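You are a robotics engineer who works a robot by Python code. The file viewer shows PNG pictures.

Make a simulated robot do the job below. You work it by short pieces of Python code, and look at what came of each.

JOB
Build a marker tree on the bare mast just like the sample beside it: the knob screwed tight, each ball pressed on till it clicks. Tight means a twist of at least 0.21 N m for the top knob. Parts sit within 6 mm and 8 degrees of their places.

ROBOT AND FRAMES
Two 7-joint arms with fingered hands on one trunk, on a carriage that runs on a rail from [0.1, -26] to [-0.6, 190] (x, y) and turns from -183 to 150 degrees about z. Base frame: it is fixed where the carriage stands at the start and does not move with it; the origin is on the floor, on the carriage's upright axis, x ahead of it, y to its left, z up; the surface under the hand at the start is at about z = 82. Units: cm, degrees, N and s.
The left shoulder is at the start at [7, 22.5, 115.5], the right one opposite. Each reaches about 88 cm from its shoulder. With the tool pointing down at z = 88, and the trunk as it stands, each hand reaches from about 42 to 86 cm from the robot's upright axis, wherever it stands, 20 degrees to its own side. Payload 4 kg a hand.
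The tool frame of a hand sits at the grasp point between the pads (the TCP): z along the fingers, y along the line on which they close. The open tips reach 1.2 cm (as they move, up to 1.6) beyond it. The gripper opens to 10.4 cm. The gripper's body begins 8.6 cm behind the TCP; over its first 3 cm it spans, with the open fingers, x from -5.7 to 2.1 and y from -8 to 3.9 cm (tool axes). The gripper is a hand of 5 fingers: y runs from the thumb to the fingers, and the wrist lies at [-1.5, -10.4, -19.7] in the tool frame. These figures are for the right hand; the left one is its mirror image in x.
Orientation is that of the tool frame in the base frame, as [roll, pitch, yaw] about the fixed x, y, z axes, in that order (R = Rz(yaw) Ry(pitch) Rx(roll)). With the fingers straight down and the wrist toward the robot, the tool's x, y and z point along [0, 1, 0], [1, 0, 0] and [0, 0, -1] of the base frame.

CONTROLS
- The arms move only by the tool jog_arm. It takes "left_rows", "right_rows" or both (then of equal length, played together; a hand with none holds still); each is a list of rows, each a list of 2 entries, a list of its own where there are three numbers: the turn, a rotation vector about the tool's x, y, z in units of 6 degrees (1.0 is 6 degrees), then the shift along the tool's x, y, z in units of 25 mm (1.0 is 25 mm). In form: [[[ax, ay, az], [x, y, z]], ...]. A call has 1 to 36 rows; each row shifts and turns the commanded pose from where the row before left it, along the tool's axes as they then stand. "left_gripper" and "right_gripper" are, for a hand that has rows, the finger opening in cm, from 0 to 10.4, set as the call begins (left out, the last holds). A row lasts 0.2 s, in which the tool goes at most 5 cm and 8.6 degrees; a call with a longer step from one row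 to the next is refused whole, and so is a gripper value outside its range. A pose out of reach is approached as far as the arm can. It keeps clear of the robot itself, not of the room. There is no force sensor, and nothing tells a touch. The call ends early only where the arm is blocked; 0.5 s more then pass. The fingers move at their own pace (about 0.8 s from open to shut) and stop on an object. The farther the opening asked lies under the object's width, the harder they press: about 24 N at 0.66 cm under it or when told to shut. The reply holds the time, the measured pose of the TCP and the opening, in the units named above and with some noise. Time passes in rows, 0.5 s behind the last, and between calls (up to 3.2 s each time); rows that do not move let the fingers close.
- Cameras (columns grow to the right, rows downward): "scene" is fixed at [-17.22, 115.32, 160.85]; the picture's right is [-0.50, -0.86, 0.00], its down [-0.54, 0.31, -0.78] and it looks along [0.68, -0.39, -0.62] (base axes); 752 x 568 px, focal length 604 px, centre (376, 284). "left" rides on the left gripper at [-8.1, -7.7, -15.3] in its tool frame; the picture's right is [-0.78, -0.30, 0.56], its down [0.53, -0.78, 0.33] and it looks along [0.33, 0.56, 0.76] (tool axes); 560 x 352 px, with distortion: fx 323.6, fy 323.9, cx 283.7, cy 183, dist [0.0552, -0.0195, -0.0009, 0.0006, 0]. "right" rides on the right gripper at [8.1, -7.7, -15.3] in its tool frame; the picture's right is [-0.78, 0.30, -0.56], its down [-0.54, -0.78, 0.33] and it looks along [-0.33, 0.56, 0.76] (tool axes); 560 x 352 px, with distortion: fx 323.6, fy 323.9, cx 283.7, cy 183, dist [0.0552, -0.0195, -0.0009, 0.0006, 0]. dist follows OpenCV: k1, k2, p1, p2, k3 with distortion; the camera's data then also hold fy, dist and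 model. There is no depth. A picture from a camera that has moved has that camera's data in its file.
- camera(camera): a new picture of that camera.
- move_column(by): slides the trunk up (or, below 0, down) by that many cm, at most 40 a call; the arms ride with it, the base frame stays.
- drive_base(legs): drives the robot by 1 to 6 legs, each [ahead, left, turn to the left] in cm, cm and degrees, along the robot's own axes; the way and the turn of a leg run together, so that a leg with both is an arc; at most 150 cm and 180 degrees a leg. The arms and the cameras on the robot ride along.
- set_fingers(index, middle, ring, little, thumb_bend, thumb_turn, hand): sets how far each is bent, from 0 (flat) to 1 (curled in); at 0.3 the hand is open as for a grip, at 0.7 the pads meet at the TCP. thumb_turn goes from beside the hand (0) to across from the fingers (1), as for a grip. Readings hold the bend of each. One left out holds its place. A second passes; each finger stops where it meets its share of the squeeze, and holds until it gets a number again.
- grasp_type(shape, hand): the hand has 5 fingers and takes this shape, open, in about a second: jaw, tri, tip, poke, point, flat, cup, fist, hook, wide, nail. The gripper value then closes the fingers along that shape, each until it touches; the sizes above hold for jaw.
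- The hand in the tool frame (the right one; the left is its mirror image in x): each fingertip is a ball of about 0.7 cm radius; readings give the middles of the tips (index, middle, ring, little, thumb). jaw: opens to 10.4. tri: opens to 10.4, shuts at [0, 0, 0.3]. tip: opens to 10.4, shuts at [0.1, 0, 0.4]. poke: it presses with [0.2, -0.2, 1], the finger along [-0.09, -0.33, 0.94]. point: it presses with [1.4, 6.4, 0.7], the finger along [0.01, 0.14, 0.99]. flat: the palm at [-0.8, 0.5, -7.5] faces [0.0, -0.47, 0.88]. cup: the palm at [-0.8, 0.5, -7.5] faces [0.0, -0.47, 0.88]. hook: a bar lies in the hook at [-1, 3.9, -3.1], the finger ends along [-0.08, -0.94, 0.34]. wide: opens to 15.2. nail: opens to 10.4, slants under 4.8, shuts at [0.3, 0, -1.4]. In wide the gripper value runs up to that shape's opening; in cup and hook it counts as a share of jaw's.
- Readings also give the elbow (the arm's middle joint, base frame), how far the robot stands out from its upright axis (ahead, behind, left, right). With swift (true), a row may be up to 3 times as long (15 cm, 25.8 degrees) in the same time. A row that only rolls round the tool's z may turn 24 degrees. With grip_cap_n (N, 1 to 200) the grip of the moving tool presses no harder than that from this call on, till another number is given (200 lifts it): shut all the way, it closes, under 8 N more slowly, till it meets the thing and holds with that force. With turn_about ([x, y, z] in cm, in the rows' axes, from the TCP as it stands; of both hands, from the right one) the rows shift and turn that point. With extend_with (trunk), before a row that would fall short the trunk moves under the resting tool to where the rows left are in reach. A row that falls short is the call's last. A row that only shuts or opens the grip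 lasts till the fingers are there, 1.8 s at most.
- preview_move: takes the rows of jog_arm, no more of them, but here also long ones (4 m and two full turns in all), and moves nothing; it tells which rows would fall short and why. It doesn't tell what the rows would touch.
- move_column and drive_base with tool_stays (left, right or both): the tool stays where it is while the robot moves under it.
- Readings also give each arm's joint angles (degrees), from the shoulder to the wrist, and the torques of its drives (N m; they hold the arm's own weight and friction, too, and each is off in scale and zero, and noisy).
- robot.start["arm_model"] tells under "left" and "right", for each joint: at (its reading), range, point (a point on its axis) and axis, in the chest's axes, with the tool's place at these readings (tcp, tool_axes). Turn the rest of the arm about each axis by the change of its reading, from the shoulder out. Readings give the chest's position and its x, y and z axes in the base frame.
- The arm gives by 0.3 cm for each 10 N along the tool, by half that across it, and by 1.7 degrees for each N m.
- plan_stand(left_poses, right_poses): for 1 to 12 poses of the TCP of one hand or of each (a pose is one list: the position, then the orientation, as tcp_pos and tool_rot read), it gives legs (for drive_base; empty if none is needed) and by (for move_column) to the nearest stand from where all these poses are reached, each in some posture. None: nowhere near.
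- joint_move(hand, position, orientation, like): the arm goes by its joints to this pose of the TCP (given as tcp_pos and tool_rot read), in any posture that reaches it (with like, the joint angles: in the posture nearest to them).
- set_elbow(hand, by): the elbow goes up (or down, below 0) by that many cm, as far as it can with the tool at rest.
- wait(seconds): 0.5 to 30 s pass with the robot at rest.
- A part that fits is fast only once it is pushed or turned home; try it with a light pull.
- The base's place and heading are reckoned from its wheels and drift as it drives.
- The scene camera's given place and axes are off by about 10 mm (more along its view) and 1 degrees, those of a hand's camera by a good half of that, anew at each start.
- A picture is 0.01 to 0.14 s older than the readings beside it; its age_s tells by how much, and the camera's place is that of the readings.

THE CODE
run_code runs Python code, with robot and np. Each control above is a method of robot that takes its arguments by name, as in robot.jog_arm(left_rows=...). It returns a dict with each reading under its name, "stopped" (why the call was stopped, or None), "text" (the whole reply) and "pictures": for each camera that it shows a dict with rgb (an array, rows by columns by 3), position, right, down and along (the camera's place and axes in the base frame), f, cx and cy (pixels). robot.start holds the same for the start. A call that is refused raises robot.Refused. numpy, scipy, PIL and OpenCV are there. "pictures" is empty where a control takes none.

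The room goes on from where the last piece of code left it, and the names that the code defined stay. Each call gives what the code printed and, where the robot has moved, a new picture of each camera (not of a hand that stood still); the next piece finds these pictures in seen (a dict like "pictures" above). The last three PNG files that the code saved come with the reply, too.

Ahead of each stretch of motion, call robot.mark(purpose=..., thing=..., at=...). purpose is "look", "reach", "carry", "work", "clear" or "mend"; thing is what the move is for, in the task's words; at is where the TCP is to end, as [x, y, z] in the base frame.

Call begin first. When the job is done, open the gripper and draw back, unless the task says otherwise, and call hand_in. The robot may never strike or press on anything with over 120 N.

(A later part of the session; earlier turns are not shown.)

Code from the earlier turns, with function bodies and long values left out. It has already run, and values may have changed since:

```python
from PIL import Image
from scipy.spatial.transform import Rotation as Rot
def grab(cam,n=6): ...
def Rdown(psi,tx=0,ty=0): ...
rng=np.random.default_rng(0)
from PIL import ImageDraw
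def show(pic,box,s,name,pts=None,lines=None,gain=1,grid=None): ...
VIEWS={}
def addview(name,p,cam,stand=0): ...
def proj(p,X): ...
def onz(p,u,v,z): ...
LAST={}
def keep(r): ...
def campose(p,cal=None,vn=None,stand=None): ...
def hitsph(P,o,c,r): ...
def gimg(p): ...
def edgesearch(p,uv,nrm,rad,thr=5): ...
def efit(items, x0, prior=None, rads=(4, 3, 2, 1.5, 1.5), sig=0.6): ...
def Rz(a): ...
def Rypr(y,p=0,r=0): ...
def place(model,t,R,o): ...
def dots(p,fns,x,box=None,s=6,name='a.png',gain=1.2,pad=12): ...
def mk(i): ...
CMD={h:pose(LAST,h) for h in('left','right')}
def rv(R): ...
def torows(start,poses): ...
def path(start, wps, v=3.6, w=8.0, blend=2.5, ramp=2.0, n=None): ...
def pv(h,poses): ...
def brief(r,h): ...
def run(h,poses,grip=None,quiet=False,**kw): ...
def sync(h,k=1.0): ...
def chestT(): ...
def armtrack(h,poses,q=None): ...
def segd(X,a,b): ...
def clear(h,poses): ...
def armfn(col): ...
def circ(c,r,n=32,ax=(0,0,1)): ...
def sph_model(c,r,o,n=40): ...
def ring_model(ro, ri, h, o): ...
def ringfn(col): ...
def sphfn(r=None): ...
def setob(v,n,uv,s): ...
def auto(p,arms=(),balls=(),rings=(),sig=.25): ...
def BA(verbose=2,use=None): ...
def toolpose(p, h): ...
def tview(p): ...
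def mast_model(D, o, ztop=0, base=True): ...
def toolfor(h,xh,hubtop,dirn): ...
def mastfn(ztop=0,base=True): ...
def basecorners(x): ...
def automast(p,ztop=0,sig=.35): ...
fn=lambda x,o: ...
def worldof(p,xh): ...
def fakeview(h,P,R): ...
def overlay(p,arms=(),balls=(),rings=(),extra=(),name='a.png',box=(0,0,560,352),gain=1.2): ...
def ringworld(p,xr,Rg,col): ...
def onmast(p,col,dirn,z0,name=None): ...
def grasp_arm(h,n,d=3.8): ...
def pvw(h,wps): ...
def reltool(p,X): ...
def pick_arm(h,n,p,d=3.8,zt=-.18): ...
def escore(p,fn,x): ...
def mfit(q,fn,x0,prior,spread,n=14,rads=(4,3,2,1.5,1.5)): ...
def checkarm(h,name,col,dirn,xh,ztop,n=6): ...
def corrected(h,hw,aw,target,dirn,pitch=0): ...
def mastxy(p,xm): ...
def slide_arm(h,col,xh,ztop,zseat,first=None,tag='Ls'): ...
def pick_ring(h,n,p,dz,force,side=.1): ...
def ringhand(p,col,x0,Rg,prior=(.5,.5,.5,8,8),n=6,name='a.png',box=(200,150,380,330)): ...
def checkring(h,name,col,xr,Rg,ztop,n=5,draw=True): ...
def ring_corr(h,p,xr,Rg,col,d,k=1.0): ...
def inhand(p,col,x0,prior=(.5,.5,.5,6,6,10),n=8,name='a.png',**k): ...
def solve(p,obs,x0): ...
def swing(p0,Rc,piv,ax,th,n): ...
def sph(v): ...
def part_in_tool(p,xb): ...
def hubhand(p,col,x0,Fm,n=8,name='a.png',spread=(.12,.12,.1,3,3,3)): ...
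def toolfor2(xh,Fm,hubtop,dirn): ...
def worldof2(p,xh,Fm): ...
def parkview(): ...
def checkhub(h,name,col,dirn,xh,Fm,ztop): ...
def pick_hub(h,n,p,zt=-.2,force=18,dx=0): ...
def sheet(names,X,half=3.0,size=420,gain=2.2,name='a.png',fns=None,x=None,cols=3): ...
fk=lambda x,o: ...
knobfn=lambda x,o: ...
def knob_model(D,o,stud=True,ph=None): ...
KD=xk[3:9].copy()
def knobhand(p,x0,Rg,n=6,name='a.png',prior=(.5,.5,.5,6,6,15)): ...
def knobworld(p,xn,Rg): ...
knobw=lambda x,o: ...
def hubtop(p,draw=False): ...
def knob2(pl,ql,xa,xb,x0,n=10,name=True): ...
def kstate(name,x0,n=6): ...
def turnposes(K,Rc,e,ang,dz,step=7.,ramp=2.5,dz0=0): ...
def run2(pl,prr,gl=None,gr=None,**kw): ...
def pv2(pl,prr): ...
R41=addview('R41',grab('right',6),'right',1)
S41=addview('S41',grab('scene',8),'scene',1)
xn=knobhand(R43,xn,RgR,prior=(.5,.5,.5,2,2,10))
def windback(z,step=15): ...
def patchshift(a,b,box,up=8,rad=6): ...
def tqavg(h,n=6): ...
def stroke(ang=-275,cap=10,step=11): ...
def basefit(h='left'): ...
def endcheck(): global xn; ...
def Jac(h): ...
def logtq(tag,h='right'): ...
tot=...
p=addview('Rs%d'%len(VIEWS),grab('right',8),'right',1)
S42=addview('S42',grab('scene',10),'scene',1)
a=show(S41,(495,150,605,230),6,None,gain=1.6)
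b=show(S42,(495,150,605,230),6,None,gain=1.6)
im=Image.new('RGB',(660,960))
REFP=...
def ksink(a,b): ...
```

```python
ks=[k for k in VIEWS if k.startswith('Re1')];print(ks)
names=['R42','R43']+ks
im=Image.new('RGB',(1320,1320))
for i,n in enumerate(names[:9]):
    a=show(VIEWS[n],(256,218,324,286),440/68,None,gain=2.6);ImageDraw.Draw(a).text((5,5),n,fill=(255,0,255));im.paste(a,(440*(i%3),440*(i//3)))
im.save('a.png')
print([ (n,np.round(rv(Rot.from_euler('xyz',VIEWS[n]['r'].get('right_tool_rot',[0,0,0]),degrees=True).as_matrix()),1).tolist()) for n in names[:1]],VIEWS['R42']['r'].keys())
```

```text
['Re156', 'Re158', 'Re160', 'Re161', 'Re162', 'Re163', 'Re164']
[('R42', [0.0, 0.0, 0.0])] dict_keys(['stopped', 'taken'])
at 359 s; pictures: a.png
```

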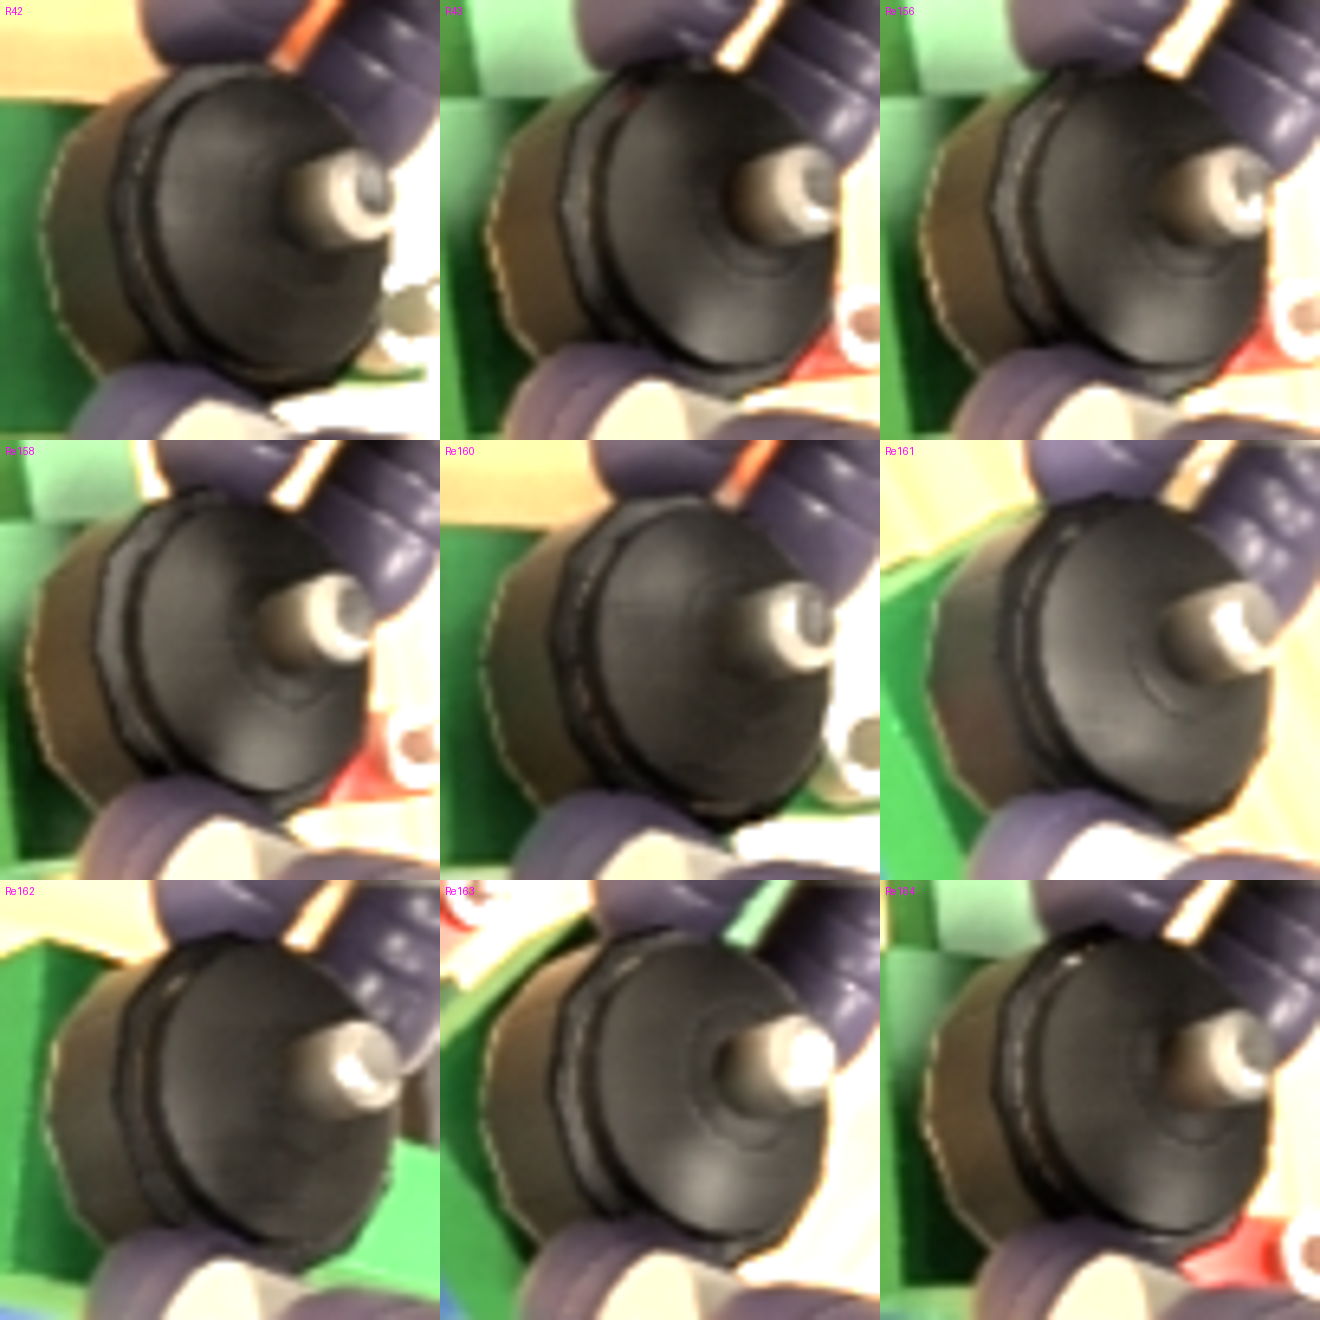

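```python
def topfn(dirn):
    def fn(x,o):
        # x: hub xyz, yaw, pitch, roll, knob dx, dy, h, phase
        P1,T1,V1=armfn('green')(x[:6],o)
        kc=x[:3]+x[6:9]
        P2,T2,V2=place(lambda ol:knob_model(KD,ol,ph=x[9],stud=topfn.stud),kc,np.eye(3),o)
        # hide hub points behind the knob
        for dz in (0,-.6,-1.15,.5):
            c=kc+[0,0,dz];t=(c[2]-P1[:,2])/(o[2]-P1[:,2]);Q=P1+t[:,None]*(o-P1)
            V1=V1&~((t>0)&(np.linalg.norm(Q[:,:2]-c[:2],axis=1)<1.6))
        return np.r_[P1,P2],np.r_[T1,T2],np.r_[V1,V2]
    return fn
topfn.stud=True
def kheight(p,h0=1.8,c=(54.15,42.92,101.75),yaw=-92.4,n=6,name=None):
    res=[];fn=topfn(0)
    for i in range(n):
        x0=np.r_[c,yaw,1,0,0,0,h0,30*i/n];x0[:3]+=rng.normal(size=3)*[.08,.08,.03]*(i>0)
        x=efit([(p,fn)],x0,prior=[.3,.3,.1,1,1.5,.7,.02,.02,.4,20],rads=(3,2,1.5,1.5));res.append((escore(p,fn,x),x))
    res.sort(key=lambda a:-a[0]);x=res[0][1];print(p['name'],np.round(x,2),round(res[0][0]),'h top3',[round(r[1][8],2) for r in res[:3]])
    if name:sheet([p],x[:3]+[0,0,1],half=3.2,fns=[fn],x=x,name=name,cols=1,size=900,gain=1.9)
    return x
for n in ['R40','R41','R42','R43','R44','Re156','Rs157','Re158','Rs159','Re160','Re161','Re162','Re163','Re164','Rs165']: kheight(VIEWS[n],n=4)
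kheight(VIEWS['Re164'],name='a.png')
topfn.stud=False
for n in ['L45','L49','L44','L48']: kheight(VIEWS[n],h0=1.56,c=(66.33,17.65,101.75),yaw=-82,n=8,name='b.png' if n=='L49' else None)
topfn.stud=True
```

```text
R40 [ 54.21  42.88 101.77 -91.49   1.69  -3.79   0.06  -0.     2.11   3.95] 69 h top3 [np.float64(2.11), np.float64(2.11), np.float64(2.11)]
R41 [ 54.11  42.84 101.75 -92.88   2.9    1.8    0.02  -0.     2.1   11.37] 78 h top3 [np.float64(2.1), np.float64(2.08), np.float64(2.1)]
R42 [ 54.25  42.91 101.74 -92.43   1.83   0.02   0.     0.     2.09  10.29] 71 h top3 [np.float64(2.09), np.float64(2.1), np.float64(2.1)]
R43 [ 54.12  42.99 101.91 -93.7    4.07   0.52   0.     0.     1.9    8.1 ] 77 h top3 [np.float64(1.9), np.float64(1.92), np.float64(1.76)]
R44 [ 54.19  42.94 101.75 -91.18   1.13  -5.15   0.08  -0.2    2.32   8.76] 72 h top3 [np.float64(2.32), np.float64(1.9), np.float64(1.87)]
Re156 [ 54.09  42.95 101.93 -92.5    2.99   0.3    0.     0.01   1.73   0.31] 72 h top3 [np.float64(1.73), np.float64(1.74), np.float64(1.6)]
Rs157 [ 54.17  42.76 101.81 -92.19   1.51  -0.02   0.05  -0.14   2.06  21.44] 73 h top3 [np.float64(2.06), np.float64(2.12), np.float64(2.14)]
Re158 [ 54.17  42.97 101.82 -92.52   1.44   0.63   0.     0.01   1.7    7.46] 81 h top3 [np.float64(1.7), np.float64(1.67), np.float64(1.65)]
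Rs159 [ 54.16  42.8  101.83 -92.63   2.18   0.07   0.06  -0.15   1.92  11.05] 79 h top3 [np.float64(1.92), np.float64(1.93), np.float64(1.75)]
Re160 [ 54.28  42.88 101.94 -95.31  10.69   0.07   0.01   0.     1.87   1.  ] 55 h top3 [np.float64(1.87), np.float64(2.11), np.float64(1.77)]
Re161 [ 54.13  42.89 102.01 -94.12   1.3   -1.6    0.     0.01   1.57  11.65] 70 h top3 [np.float64(1.57), np.float64(1.58), np.float64(1.57)]
Re162 [ 54.04  42.8  101.77 -92.04   3.27   0.14  -0.01   0.15   1.76  -4.19] 60 h top3 [np.float64(1.76), np.float64(1.77), np.float64(1.86)]
Re163 [ 54.11  42.84 101.75 -93.11   3.67   0.06  -0.01   0.01   1.59   4.43] 63 h top3 [np.float64(1.59), np.float64(1.49), np.float64(1.53)]
Re164 [ 54.41  43.03 102.06 -93.56   4.57   0.21   0.    -0.     1.58  16.6 ] 71 h top3 [np.float64(1.58), np.float64(1.67), np.float64(1.68)]
Rs165 [ 54.31  42.95 101.74 -92.17   1.44  -0.26   0.02  -0.13   1.81  16.6 ] 79 h top3 [np.float64(1.81), np.float64(1.85), np.float64(1.62)]
Re164 [ 54.38  43.02 102.01 -93.36   4.36   0.17   0.     0.     1.59  17.27] 71 h top3 [np.float64(1.59), np.float64(1.68), np.float64(1.68)]
L45 [ 66.33  17.72 101.88 -81.99   0.95  -0.43   0.01   0.     1.58  11.69] 78 h top3 [np.float64(1.58), np.float64(1.59), np.float64(1.59)]
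L49 [ 65.97  17.96 102.25 -81.98   0.94   0.22   0.09   0.01   1.14  11.37] 68 h top3 [np.float64(1.14), np.float64(1.13), np.float64(1.15)]
L44 [ 66.29  17.6  101.82 -81.98   1.3   -1.53   0.01   0.     1.58  21.33] 70 h top3 [np.float64(1.58), np.float64(1.58), np.float64(1.59)]
L48 [ 66.21  17.91 102.08 -82.2    1.13  -1.37   0.     0.     1.55  21.13] 70 h top3 [np.float64(1.55), np.float64(1.58), np.float64(1.58)]
at 359 s; pictures: a.png, b.png
```

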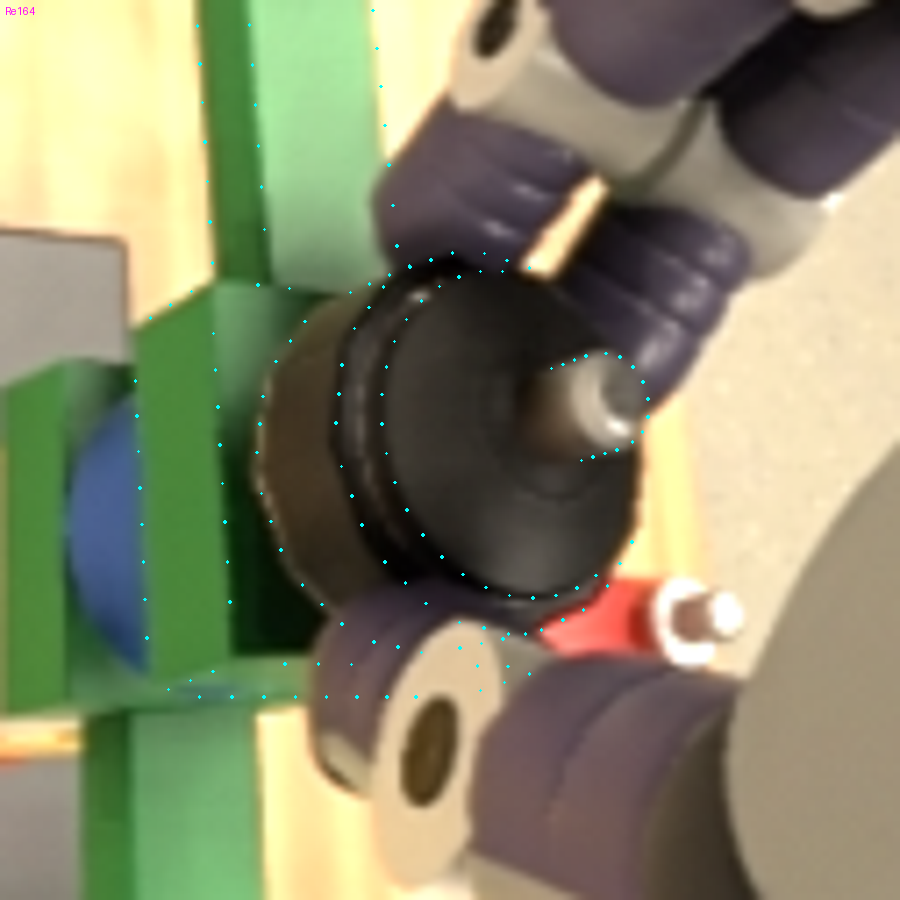

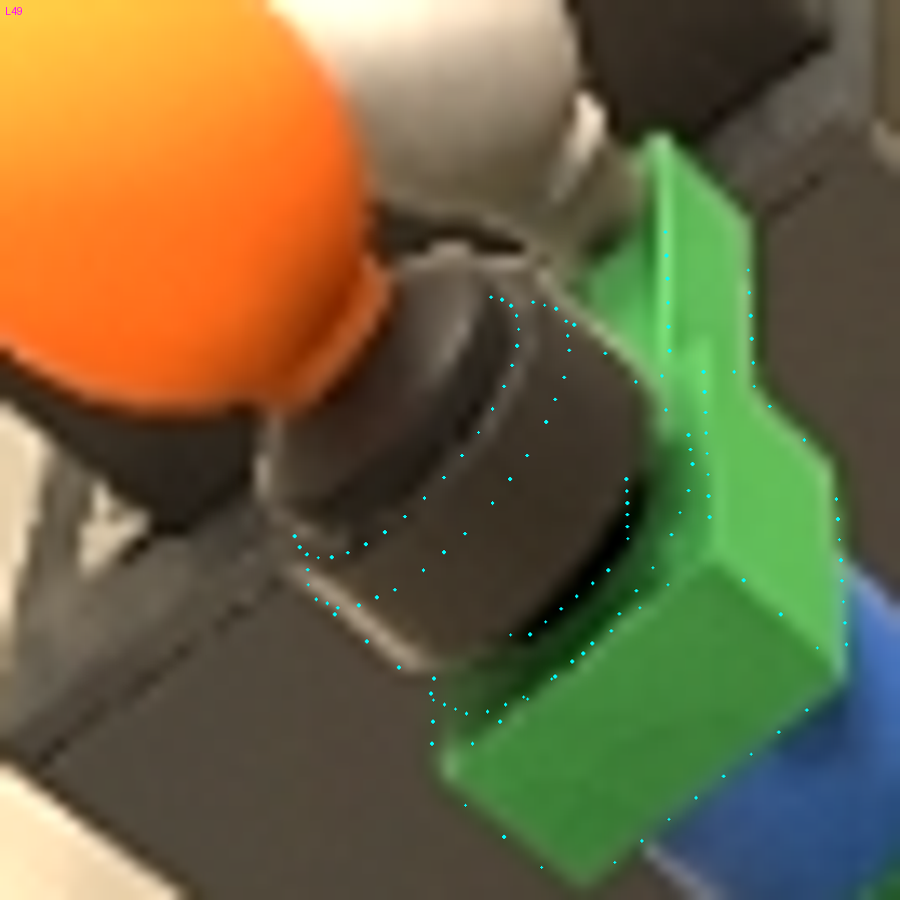

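```python
run('right',[CMD['right']],grip=0,grip_cap_n=16);logtq('grip');endcheck()
tot=0
for a in (70,50,50,50,50):
    p0,Rc=CMD['right']
    run('right',turnposes(p0,Rc,np.zeros(3),-a,-.015,step=8,ramp=1.5));tot+=a;logtq(str(tot));p=endcheck();b=basefit()
    ph=xn[5]%30
    if LAST['right_joint torques'][6]>.23 or abs(b[3]+2.15)>.7 or abs((ph-13+15)%30-15)>7: break
kheight(p,h0=1.6,name='a.png',n=4)
```

```text
right t 361.1 stopped None pos [ 54.16  42.98 103.23] err [ 0.03 -0.08  0.05] roterr [-0.  -0.   0.1] open 2.14
  tips [[0.84, 1.75, 0.42], [-0.86, 1.54, 0.31], [-2.41, -0.66, -6.1], [-3.48, -0.76, -6.61], [0.01, -1.91, 0.33]] bend [0.62, 0.64, 0.99, 1.0, 0.61, 1.0]
  q [104.1, 34.5, -102.6, 64.4, 134.7, -110.0, -117.1] tq [17.74, -1.86, 6.61, -1.39, 0.49, -0.54, -0.02] elbow [35.2, 25.67, 122.47] chest [-0.13, 65.76, 115.48]
grip tq [17.74 -1.86  6.61 -1.39  0.49 -0.54 -0.02] dz-axis [ 0.   -0.97  0.2   0.98  0.02 -0.53 -0.8 ] roterr [-0.  -0.   0.1]
knob in hand [ 0.19 -0.12 -0.26 -1.51 -2.42 43.02] sd [0.07 0.06 0.14 0.79 1.31 4.9 ] rms 0.23 85 31
right t 363.7 stopped None pos [ 54.43  42.86 103.21] err [ 0.3  -0.2   0.04] roterr [ 0.31  0.06 -0.2 ] open 2.09
  tips [[0.73, 1.76, 0.36], [-0.91, 1.55, 0.37], [-2.46, -0.51, -6.46], [-3.73, -0.6, -7.08], [-0.13, -1.9, 0.28]] bend [0.62, 0.64, 1.0, 1.0, 0.62, 1.0]
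  q [112.7, 55.2, -109.3, 90.3, 132.7, -66.3, -55.4] tq [13.76, -4.6, 8.07, -0.41, 0.94, 0.55, 0.02] elbow [26.23, 16.36, 122.59] chest [-0.2, 65.77, 115.37]
70 tq [13.76 -4.6   8.07 -0.41  0.94  0.55  0.02] dz-axis [-0.   -0.92  0.22  0.98 -0.01 -0.5  -0.8 ] roterr [ 0.31  0.06 -0.2 ]
knob in hand [ 0.13 -0.09 -0.25  0.15  1.17 48.46] sd [0.06 0.05 0.11 0.75 1.08 3.79] rms 0.13 79 42
base [54.06 42.71 83.49 -2.16]
right t 365.7 stopped None pos [ 54.22  42.84 103.26] err [ 0.09 -0.22  0.11] roterr [ 0.05 -0.08  0.1 ] open 2.06
  tips [[0.89, 1.66, 0.38], [-0.86, 1.53, 0.25], [-2.54, -0.42, -6.46], [-3.73, -0.48, -7.13], [-0.03, -1.89, 0.22]] bend [0.62, 0.64, 1.0, 1.0, 0.62, 1.0]
  q [125.9, 60.2, -121.5, 111.0, 95.3, -48.6, 17.8] tq [11.65, -7.29, 8.59, -0.47, 0.62, 1.41, 0.15] elbow [22.47, 14.92, 125.53] chest [-0.26, 65.77, 115.47]
120 tq [11.65 -7.29  8.59 -0.47  0.62  1.41  0.15] dz-axis [-0.   -0.81  0.29  0.96 -0.09  0.19 -0.8 ] roterr [ 0.05 -0.08  0.1 ]
knob in hand [ 0.12 -0.06 -0.18  0.11  0.38 47.09] sd [0.05 0.04 0.09 0.72 0.9  3.61] rms 0.18 85 42
base [54.09 42.7  83.56 -2.06]
right t 367.6 stopped None pos [ 54.19  42.82 103.33] err [ 0.06 -0.24  0.19] roterr [0.22 0.03 0.  ] open 2.02
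  tips [[0.89, 1.66, 0.38], [-0.94, 1.6, 0.37], [-2.54, -0.42, -6.46], [-3.73, -0.48, -7.13], [-0.03, -1.89, 0.22]] bend [0.62, 0.63, 1.0, 1.0, 0.62, 1.0]
  q [129.7, 48.7, -124.5, 117.4, 73.3, -71.1, 87.4] tq [11.51, -6.68, 9.0, -1.86, -0.27, 1.53, 0.19] elbow [25.6, 18.9, 129.84] chest [-0.18, 65.63, 115.29]
170 tq [11.51 -6.68  9.   -1.86 -0.27  1.53  0.19] dz-axis [-0.   -0.77  0.42  0.91 -0.23  0.6  -0.8 ] roterr [0.22 0.03 0.  ]
knob in hand [ 0.2  -0.11 -0.23 -1.25 -2.67 50.07] sd [0.05 0.05 0.1  0.68 1.11 4.42] rms 0.13 78 37
base [54.09 42.72 83.55 -2.21]
Re170 [ 54.13  42.94 101.76 -91.89   1.52  -0.08  -0.     0.01   1.57  26.2 ] 63 h top3 [np.float64(1.57), np.float64(1.57), np.float64(1.57)]
at 368 s; pictures: scene, right, a.png
```

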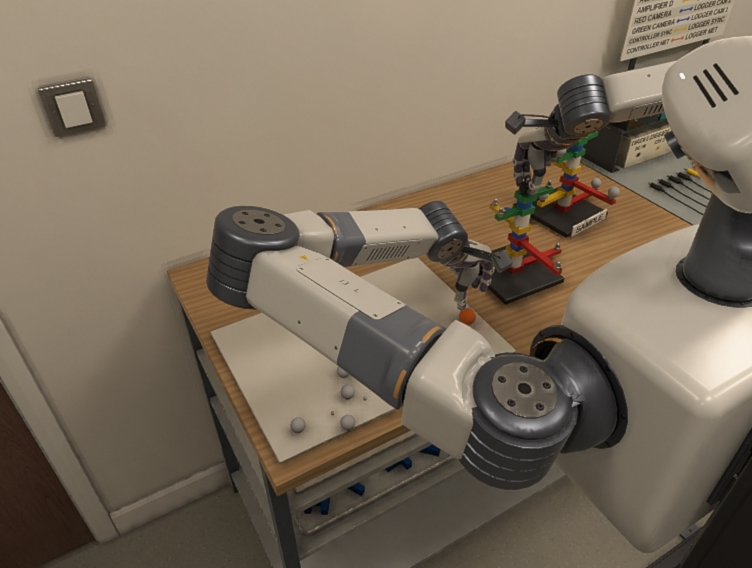

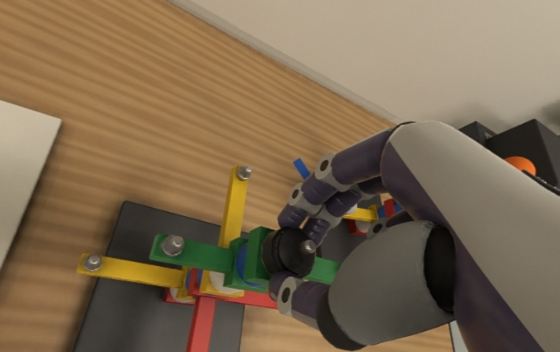

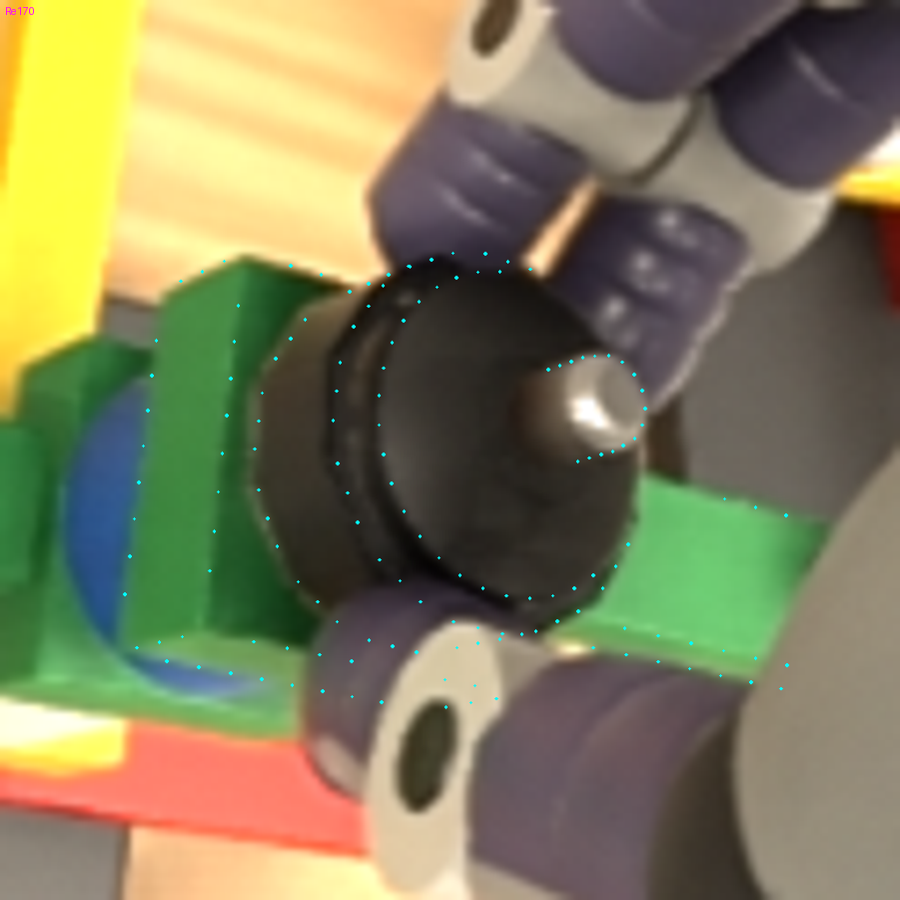

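```python
for a in (25,25,25,25):
    p0,Rc=CMD['right']
    run('right',turnposes(p0,Rc,np.zeros(3),-a,0,step=6,ramp=1.2));tot+=a;logtq(str(tot));p=endcheck();b=basefit()
    ph=xn[5]%30
    if LAST['right_joint torques'][6]>.25 or abs(b[3]+2.15)>.7 : break
kheight(p,h0=1.6,name='a.png',n=4)
```

```text
right t 369.7 stopped None pos [ 54.01  42.73 103.33] err [-0.12 -0.33  0.19] roterr [0.14 0.01 0.2 ] open 2.01
  tips [[0.78, 1.74, 0.36], [-0.87, 1.43, 0.35], [-2.54, -0.42, -6.46], [-3.73, -0.48, -7.13], [0.25, -1.81, 0.3]] bend [0.61, 0.64, 1.0, 1.0, 0.61, 1.0]
  q [129.3, 39.6, -125.4, 113.2, 79.0, -83.6, 110.9] tq [13.63, -4.95, 7.86, -3.07, -0.85, 0.93, 0.14] elbow [28.7, 22.98, 132.13] chest [-0.28, 65.68, 115.63]
195 tq [13.63 -4.95  7.86 -3.07 -0.85  0.93  0.14] dz-axis [-0.   -0.77  0.49  0.86 -0.3   0.56 -0.8 ] roterr [0.14 0.01 0.2 ]
knob in hand [ 0.25 -0.08 -0.23 -0.82 -1.51 46.07] sd [0.05 0.05 0.1  0.76 1.14 3.86] rms 0.19 81 38
base [54.1  42.75 83.55 -2.1 ]
right t 371.3 stopped None pos [ 54.12  42.92 103.29] err [-0.01 -0.14  0.16] roterr [0.07 0.35 0.1 ] open 2.02
  tips [[0.98, 1.79, 0.4], [-0.87, 1.43, 0.35], [-2.54, -0.42, -6.46], [-3.73, -0.48, -7.13], [0.08, -1.79, 0.32]] bend [0.62, 0.64, 1.0, 1.0, 0.62, 1.0]
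  q [127.0, 31.6, -125.4, 104.6, 89.1, -94.4, 130.2] tq [14.68, -3.31, 7.66, -3.91, -0.98, 0.17, 0.13] elbow [31.45, 27.1, 132.49] chest [-0.29, 65.69, 115.65]
220 tq [14.68 -3.31  7.66 -3.91 -0.98  0.17  0.13] dz-axis [-0.   -0.8   0.51  0.83 -0.33  0.46 -0.8 ] roterr [0.07 0.35 0.1 ]
knob in hand [ 0.26 -0.13 -0.35 -0.76 -3.15 48.09] sd [0.05 0.05 0.11 0.76 0.99 3.39] rms 0.11 75 38
base [54.08 42.74 83.55 -2.15]
right t 372.7 stopped None pos [ 54.12  42.94 103.28] err [-0.01 -0.12  0.14] roterr [0.2  0.09 0.3 ] open 2.02
  tips [[0.98, 1.79, 0.4], [-0.88, 1.52, 0.44], [-2.54, -0.42, -6.46], [-3.73, -0.48, -7.13], [-0.15, -1.77, 0.24]] bend [0.62, 0.64, 1.0, 1.0, 0.62, 1.0]
  q [123.5, 26.6, -124.6, 94.0, 99.9, -103.4, 147.0] tq [15.63, -2.77, 6.92, -3.85, -0.78, -0.22, 0.13] elbow [33.32, 29.39, 132.03] chest [-0.3, 65.79, 115.49]
245 tq [15.63 -2.77  6.92 -3.85 -0.78 -0.22  0.13] dz-axis [-0.   -0.83  0.49  0.83 -0.3   0.32 -0.8 ] roterr [0.2  0.09 0.3 ]
knob in hand [ 0.3  -0.17 -0.42  0.99  1.25 54.01] sd [0.05 0.05 0.1  0.61 1.03 2.84] rms 0.12 72 39
base [54.1  42.76 83.55 -2.1 ]
right t 374.3 stopped None pos [ 54.09  43.   103.3 ] err [-0.04 -0.06  0.16] roterr [ 0.  -0.   0.6] open 2.01
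  tips [[0.91, 1.61, 0.27], [-0.83, 1.69, 0.43], [-2.54, -0.42, -6.46], [-3.73, -0.48, -7.13], [-0.29, -1.79, 0.26]] bend [0.63, 0.63, 1.0, 1.0, 0.62, 1.0]
  q [120.8, 22.8, -125.7, 82.4, 111.9, -109.7, 163.2] tq [17.38, -1.12, 5.97, -4.23, -0.77, -0.54, 0.26] elbow [35.17, 31.82, 130.66] chest [-0.29, 65.83, 115.48]
270 tq [17.38 -1.12  5.97 -4.23 -0.77 -0.54  0.26] dz-axis [ 0.   -0.86  0.47  0.81 -0.27  0.17 -0.8 ] roterr [ 0.  -0.   0.6]
knob in hand [ 0.22 -0.16 -0.4   0.37 -0.5  63.59] sd [0.05 0.04 0.1  0.72 1.24 3.21] rms 0.2 81 39
base [54.08 42.89 83.56 -2.09]
Re174 [ 54.26  43.08 102.05 -94.53   4.44   0.25   0.01   0.01   1.49   3.63] 68 h top3 [np.float64(1.49), np.float64(1.56), np.float64(1.48)]
at 374 s; pictures: scene, right, a.png
```

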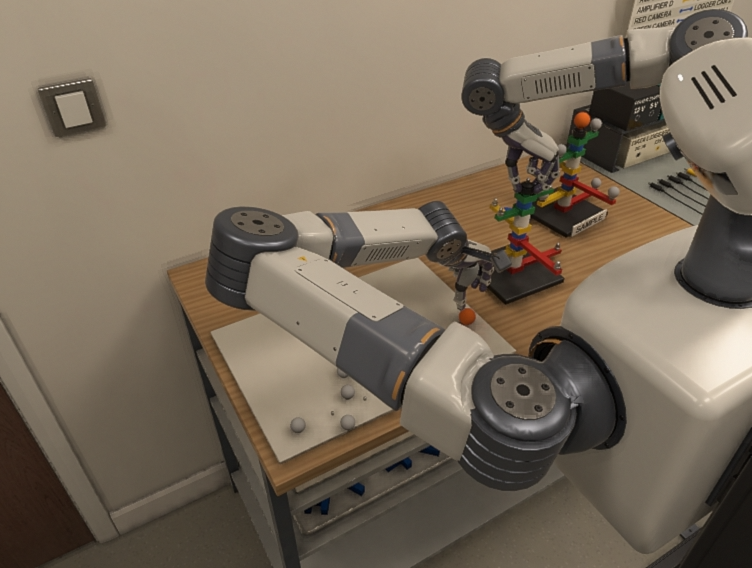

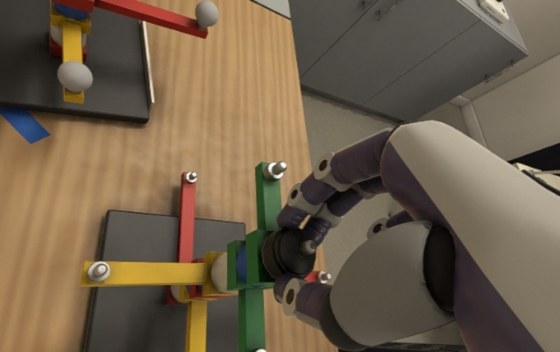

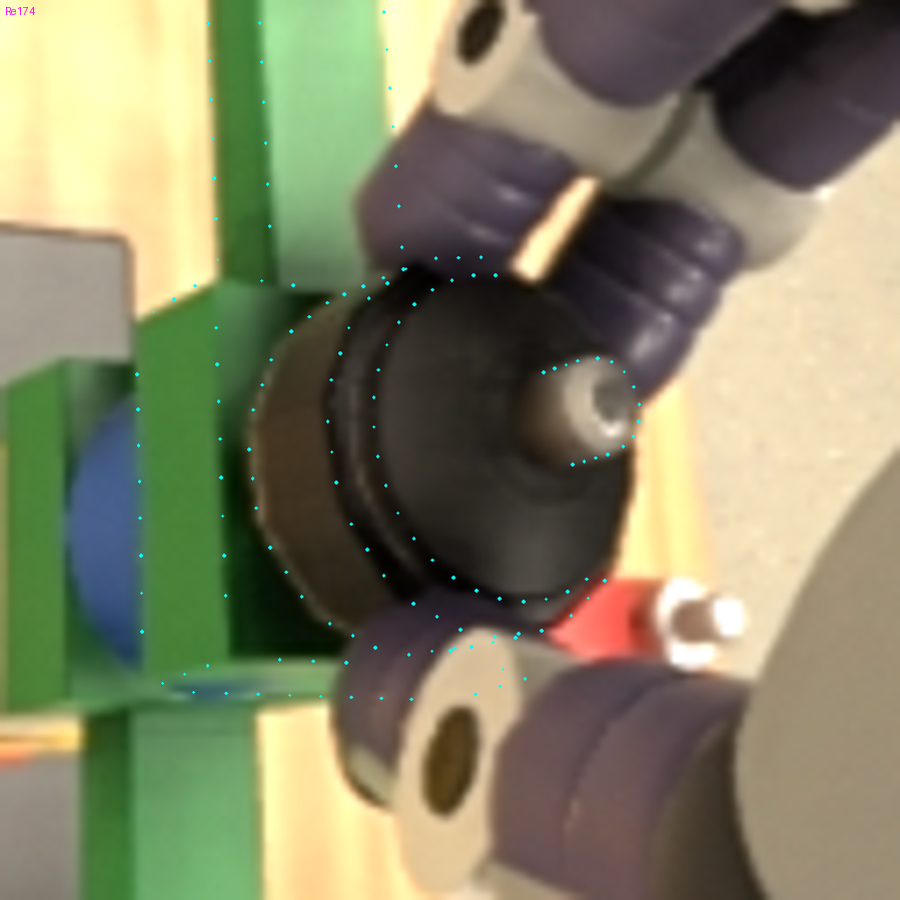

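```python
p0,Rc=CMD['right']
ps=turnposes(p0,Rc,np.zeros(3),-12,0,step=3,ramp=1.2)
t=robot.preview_move(right_rows=torows(CMD['right'],ps))['text'];print(t)
assert t.startswith('every')
run('right',[CMD['right']]*2+ps,grip=0,grip_cap_n=24);tot+=12;logtq(str(tot));p=endcheck();b=basefit()
for i in range(3):
    keep(robot.wait(seconds=.5));logtq('w')
kheight(p,h0=1.6,name='a.png',n=4)
```

```text
every row is in reach
right fingertips at the last pose, as now bent (base frame): [[53.8, 41.1, 103.0], [52.5, 42.2, 102.9], [52.6, 44.9, 109.8], [51.7, 45.7, 110.4], [55.2, 44.5, 103.1]]
right t 376.4 stopped None pos [ 53.92  43.21 103.31] err [-0.21  0.15  0.17] roterr [-0.15  0.13  0.1 ] open 1.83
  tips [[0.95, 1.87, 0.36], [-0.92, 1.29, 0.32], [-2.54, -0.42, -6.46], [-3.73, -0.48, -7.13], [0.54, -1.74, 0.36]] bend [0.61, 0.66, 1.0, 1.0, 0.61, 0.99]
  q [121.4, 20.1, -130.2, 77.3, 120.8, -109.5, 170.7] tq [18.9, 0.54, 4.43, -5.42, -1.92, -0.25, 0.29] elbow [35.15, 33.15, 131.16] chest [-0.34, 65.86, 115.4]
282 tq [18.9   0.54  4.43 -5.42 -1.92 -0.25  0.29] dz-axis [ 0.   -0.85  0.49  0.77 -0.3   0.1  -0.8 ] roterr [-0.15  0.13  0.1 ]
knob in hand [ 0.57 -0.51 -1.17 -7.79 -4.46 59.22] sd [0.07 0.07 0.14 1.08 1.7  4.27] rms 0.15 45 20
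base [54.19 42.76 83.55 -2.05]
w tq [17.75 -0.5   4.61 -4.56 -1.12 -0.54  0.09] dz-axis [ 0.   -0.85  0.49  0.77 -0.3   0.1  -0.8 ] roterr [-0.27 -0.17 -0.2 ]
w tq [17.5  -0.37  5.12 -3.78 -0.74 -0.65 -0.09] dz-axis [ 0.   -0.85  0.49  0.77 -0.3   0.1  -0.8 ] roterr [-0.27 -0.17 -0.2 ]
w tq [16.79 -1.55  5.18 -4.16 -0.5  -0.64 -0.08] dz-axis [ 0.   -0.85  0.49  0.77 -0.29  0.1  -0.8 ] roterr [-0.27 -0.17 -0.1 ]
Re175 [ 54.29  42.87 101.69 -93.86   0.09   1.58  -0.     0.01   1.58   0.38] 76 h top3 [np.float64(1.58), np.float64(1.87), np.float64(1.87)]
at 378 s; pictures: scene, right, a.png
```

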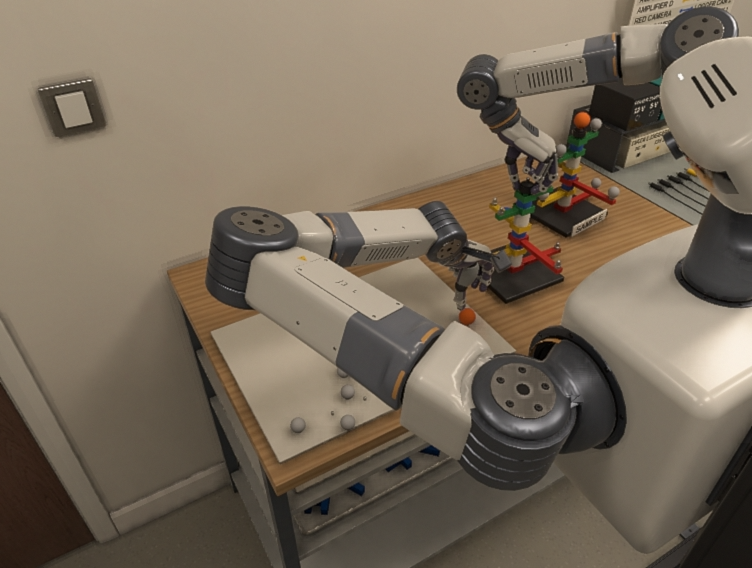

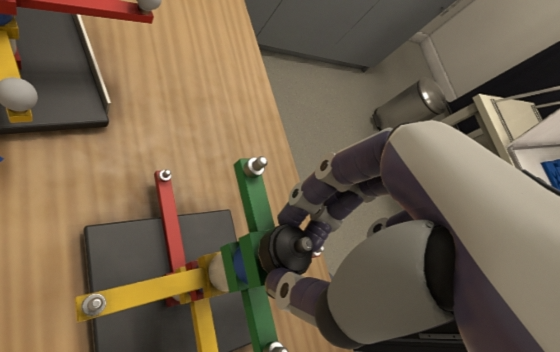

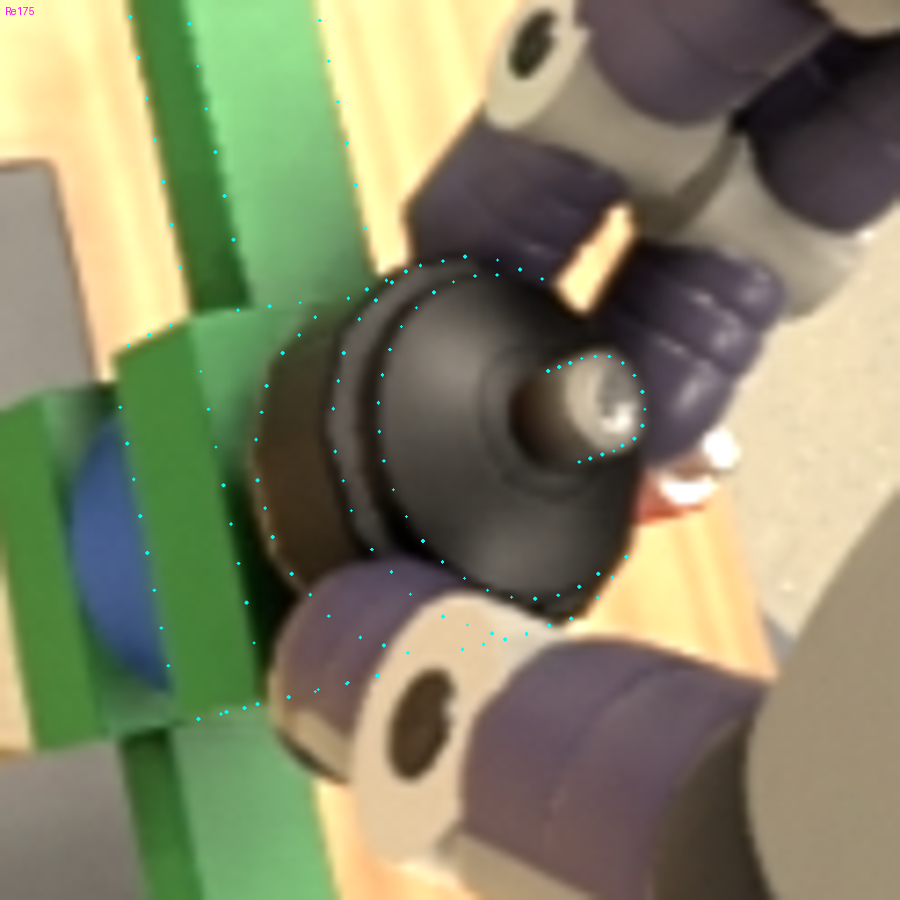

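```python
run('right',[CMD['right']],grip=4.2)
sync('right')
p0,Rc=CMD['right'];Rn=Rdown(-41);Kn=np.array([54.16,42.93,103.25])
ps=path(CMD['right'],[(Kn,Rn)],w=8)
run('right',ps);logtq('open')
R50=addview('R50',grab('right',8),'right',1)
x=kheight(R50,h0=1.58,name='a.png',n=6)
u=proj(R50,x[:3]+x[6:9])[0];Xk=onz(R50,*u,103.35);xt,A=reltool(R50,Xk);print(Xk,xt);basefit()
```

```text
right t 379.9 stopped None pos [ 54.21  43.   103.34] err [ 0.08 -0.06  0.2 ] roterr [-0.13 -0.15  0.  ] open 4.13
  tips [[0.85, 2.81, 0.47], [-0.9, 2.86, 0.42], [-2.45, -0.66, -5.54], [-3.74, -0.72, -6.28], [0.09, -2.84, 0.26]] bend [0.53, 0.54, 0.95, 0.97, 0.54, 1.0]
  q [121.4, 20.1, -130.3, 77.0, 120.4, -109.5, 170.4] tq [16.76, -1.28, 5.33, -3.14, -0.14, -0.72, -0.08] elbow [35.18, 33.13, 131.09] chest [-0.12, 65.79, 115.46]
right t 383.2 stopped None pos [ 54.25  43.03 103.29] err [0.09 0.1  0.04] roterr [-0.02  0.28  0.3 ] open 4.13
  tips [[0.85, 2.81, 0.47], [-0.9, 2.86, 0.42], [-2.45, -0.66, -5.54], [-3.68, -0.82, -6.19], [0.09, -2.84, 0.26]] bend [0.53, 0.54, 0.95, 0.96, 0.54, 1.0]
  q [128.8, 40.2, -124.7, 113.4, 78.1, -83.2, 108.9] tq [13.63, -3.09, 6.75, -2.72, -0.75, -0.13, -0.03] elbow [28.58, 22.14, 131.35] chest [-0.27, 65.77, 115.4]
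open tq [13.63 -3.09  6.75 -2.72 -0.75 -0.13 -0.03] dz-axis [ 0.   -0.78  0.48  0.87 -0.29  0.57 -0.8 ] roterr [-0.02  0.28  0.3 ]
R50 [ 54.3   42.86 101.71 -91.41   0.83  -0.06  -0.     0.     1.51   2.34] 65 h top3 [np.float64(1.51), np.float64(1.52), np.float64(1.51)]
[ 54.29  42.95 103.35] [ 0.05  0.2  -0.3 ]
base [54.38 42.62 83.55 -1.47]
at 383 s; pictures: scene, right, a.png
```

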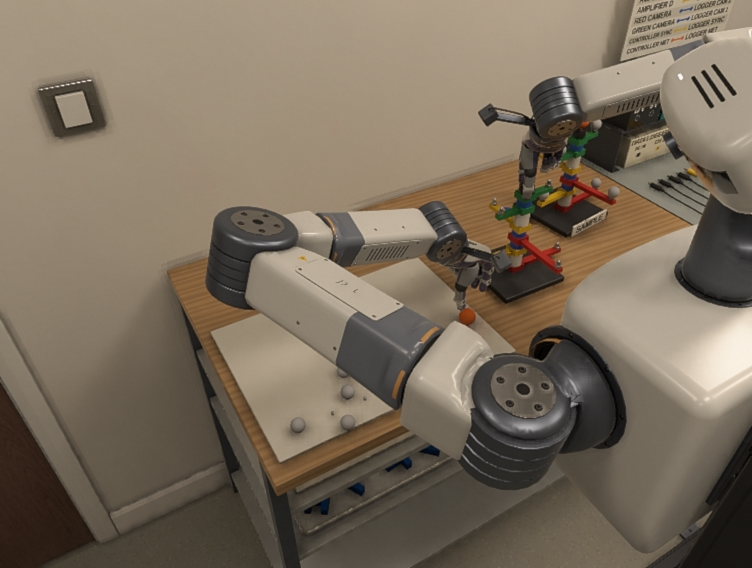

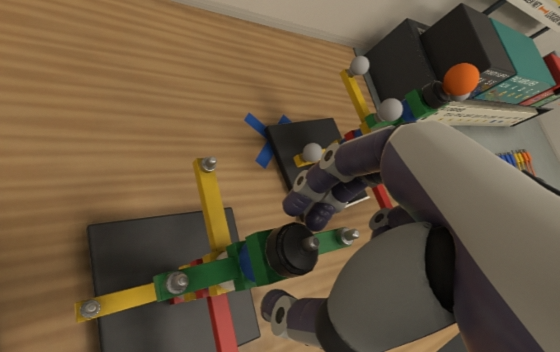

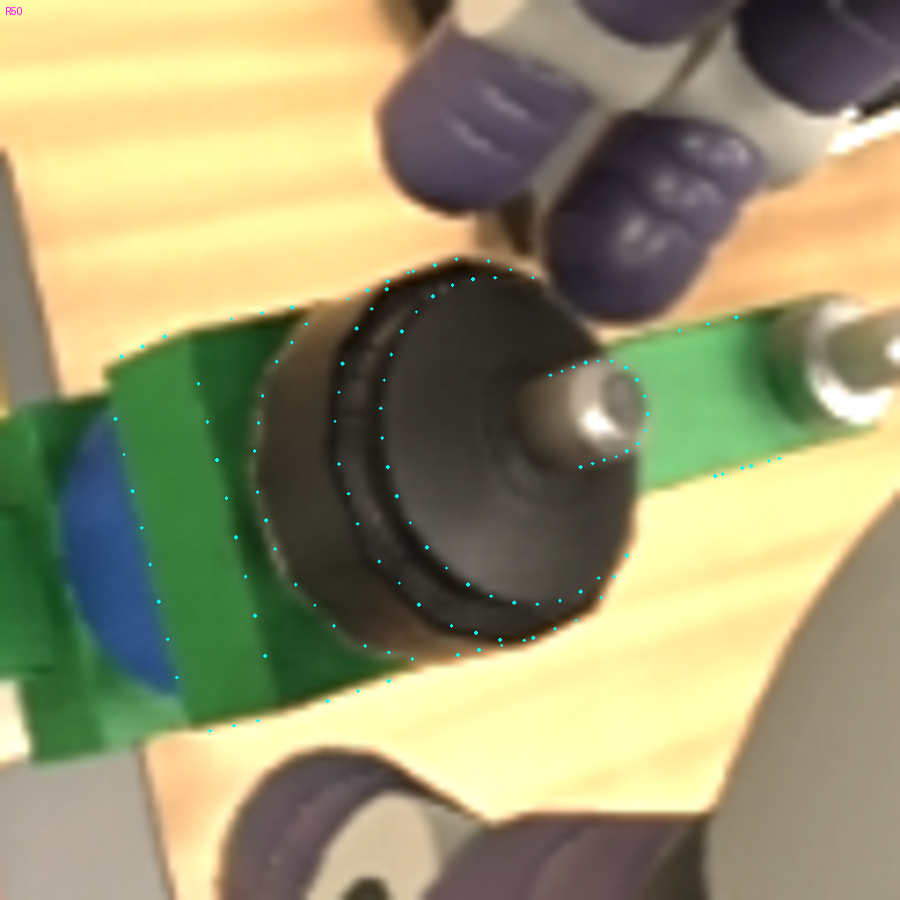

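```python
P=[robot.camera(camera='right')['pictures']['right']['position'] for i in range(8)];print(np.array(P))
def grab(cam,n=6):
    acc=None;ps=[]
    for i in range(n):
        r=robot.camera(camera=cam); p=r['pictures'][cam]
        a=np.array(p['rgb']).astype(float);acc=a if acc is None else acc+a
        ps.append([p['position'],p['right'],p['down'],p['along']])
    p=dict(p); p['rgb']=acc/n;m=np.mean(np.array(ps,float),0);U,_,Vt=np.linalg.svd(m[1:]);Rm_=U@Vt
    p['position']=m[0];p['right'],p['down'],p['along']=Rm_
    p['r']={k:v for k,v in r.items() if k not in('pictures','text')}
    return p
R51=addview('R51',grab('right',10),'right',1)
x=kheight(R51,h0=1.58,n=4)
u=proj(R51,x[:3]+x[6:9])[0];Xk=onz(R51,*u,103.33);xt,A=reltool(R51,Xk);print(Xk,xt)
print('implied tcp',Xk-A@xt)
```

```text
[[ 53.63  54.21 118.32]
 [ 53.63  54.21 118.32]
 [ 53.63  54.21 118.32]
 [ 53.63  54.21 118.32]
 [ 53.63  54.21 118.32]
 [ 53.63  54.21 118.32]
 [ 53.63  54.21 118.32]
 [ 53.63  54.21 118.32]]
R51 [ 54.3   42.86 101.72 -91.4    0.82  -0.06  -0.     0.     1.51   2.94] 65 h top3 [np.float64(1.51), np.float64(1.52), np.float64(1.5)]
[ 54.29  42.94 103.33] [ 0.04  0.21 -0.28]
implied tcp [ 54.1   43.05 103.05]
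at 383 s; pictures: none, as the robot has not moved
```

```python
p0,Rc=CMD['right']
run('right',path(CMD['right'],[(p0+Rc@[-.08,.28,0],Rc,.12)]),quiet=True)
run('right',[CMD['right']],grip=0,grip_cap_n=22);logtq('grip');p=endcheck();b0=basefit()
tot=0
for a in (10,8,8):
    p0,Rc=CMD['right']
    run('right',turnposes(p0,Rc,np.zeros(3),-a,0,step=3,ramp=1.2));tot+=a;logtq(str(tot));p=endcheck();b=basefit();kheight(p,h0=1.58,n=4)
    if LAST['right_joint torques'][6]>.42 or abs(b[3]-b0[3])>1.0 : break
kheight(p,h0=1.6,name='a.png',n=4)
```

```text
right t 385.2 stopped None pos [ 54.35  42.54 103.09] err [ 0.03 -0.15 -0.16] roterr [-0.09  0.21  0.2 ] open 2.03
  tips [[0.89, 1.68, 0.5], [-0.95, 1.53, 0.34], [-2.46, -0.66, -5.83], [-3.62, -0.84, -6.41], [-0.01, -1.9, 0.28]] bend [0.61, 0.63, 0.97, 0.98, 0.61, 1.0]
  q [128.8, 40.5, -124.8, 113.1, 77.9, -83.1, 108.5] tq [13.19, -3.92, 6.88, -2.37, -0.76, -0.03, -0.06] elbow [28.98, 22.52, 131.57] chest [-0.27, 65.74, 115.4]
grip tq [13.19 -3.92  6.88 -2.37 -0.76 -0.03 -0.06] dz-axis [-0.   -0.78  0.48  0.87 -0.29  0.57 -0.8 ] roterr [-0.09  0.21  0.2 ]
knob in hand [ 0.17 -0.14 -0.31 -1.   -2.29 54.08] sd [0.05 0.04 0.09 0.74 1.11 3.04] rms 0.15 79 31
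base [54.38 42.59 83.56 -1.63]
right t 386.8 stopped None pos [ 54.34  42.54 103.09] err [ 0.02 -0.15 -0.16] roterr [-0.01 -0.14  0.1 ] open 1.78
  tips [[1.03, 1.54, 0.41], [-0.91, 1.47, 0.32], [-2.58, -0.5, -6.61], [-3.74, -0.53, -7.03], [-0.09, -1.93, 0.32]] bend [0.62, 0.64, 1.0, 1.0, 0.62, 1.0]
  q [128.2, 37.1, -125.2, 110.5, 81.2, -87.4, 117.4] tq [13.86, -3.31, 6.4, -2.75, -0.91, -0.25, 0.0] elbow [29.74, 24.31, 132.09] chest [-0.2, 65.72, 115.57]
10 tq [13.86 -3.31  6.4  -2.75 -0.91 -0.25  0.  ] dz-axis [-0.   -0.79  0.49  0.86 -0.31  0.54 -0.8 ] roterr [-0.01 -0.14  0.1 ]
knob in hand [ 0.24 -0.19 -0.42 -0.18 -1.66 43.4 ] sd [0.05 0.05 0.1  0.68 0.96 3.81] rms 0.19 83 39
base [54.4  42.58 83.56 -1.62]
Re179 [ 54.38  43.   101.74 -91.99   1.17  -0.02   0.03  -0.     1.91  -1.77] 46 h top3 [np.float64(1.91), np.float64(1.84), np.float64(1.28)]
right t 388.0 stopped None pos [ 54.3   42.55 103.09] err [-0.02 -0.14 -0.16] roterr [0.22 0.02 0.2 ] open 1.75
  tips [[1.03, 1.54, 0.41], [-0.91, 1.47, 0.32], [-2.58, -0.5, -6.61], [-3.74, -0.53, -7.03], [-0.02, -1.91, 0.28]] bend [0.62, 0.65, 1.0, 1.0, 0.62, 1.0]
  q [127.2, 34.8, -124.7, 107.8, 84.4, -91.1, 123.3] tq [13.72, -3.49, 6.98, -3.06, -0.62, 0.06, 0.09] elbow [30.57, 25.39, 132.03] chest [-0.21, 65.69, 115.56]
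18 tq [13.72 -3.49  6.98 -3.06 -0.62  0.06  0.09] dz-axis [-0.   -0.8   0.5   0.85 -0.31  0.5  -0.8 ] roterr [0.22 0.02 0.2 ]
knob in hand [ 0.1  -0.03 -0.04 -1.95 -4.1  46.92] sd [0.06 0.06 0.12 0.68 1.   4.11] rms 0.19 78 38
base [54.31 42.47 83.46 -1.76]
Re180 [ 54.23  42.88 102.04 -91.91   1.05   2.83   0.     0.     1.35  10.69] 41 h top3 [np.float64(1.35), np.float64(1.56), np.float64(1.61)]
right t 389.0 stopped None pos [ 54.26  42.62 103.11] err [-0.06 -0.07 -0.14] roterr [0.09 0.04 0.1 ] open 1.76
  tips [[0.96, 1.68, 0.43], [-0.8, 1.43, 0.3], [-2.58, -0.5, -6.61], [-3.74, -0.53, -7.03], [0.12, -1.84, 0.25]] bend [0.62, 0.64, 1.0, 1.0, 0.61, 1.0]
  q [126.2, 32.8, -124.4, 105.0, 87.5, -94.5, 129.2] tq [14.59, -2.84, 6.77, -3.72, -1.09, -0.33, 0.07] elbow [31.36, 26.09, 132.48] chest [-0.22, 65.73, 115.56]
26 tq [14.59 -2.84  6.77 -3.72 -1.09 -0.33  0.07] dz-axis [ 0.   -0.81  0.5   0.85 -0.31  0.47 -0.8 ] roterr [0.09 0.04 0.1 ]
knob in hand [ 0.07  0.1   0.16 -1.34 -4.99 54.73] sd [0.06 0.06 0.13 0.66 1.16 4.43] rms 0.21 79 37
base [54.3  42.53 83.52 -1.73]
Re181 [ 54.19  42.86 101.74 -93.33   0.82  -0.18   0.01  -0.     1.52 -13.46] 31 h top3 [np.float64(1.52), np.float64(1.54), np.float64(1.47)]
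Re181 [ 54.19  42.9  101.78 -93.19   1.26   0.01   0.08  -0.     1.56  12.14] 29 h top3 [np.float64(1.56), np.float64(1.75), np.float64(1.57)]
at 389 s; pictures: scene, right, a.png
```

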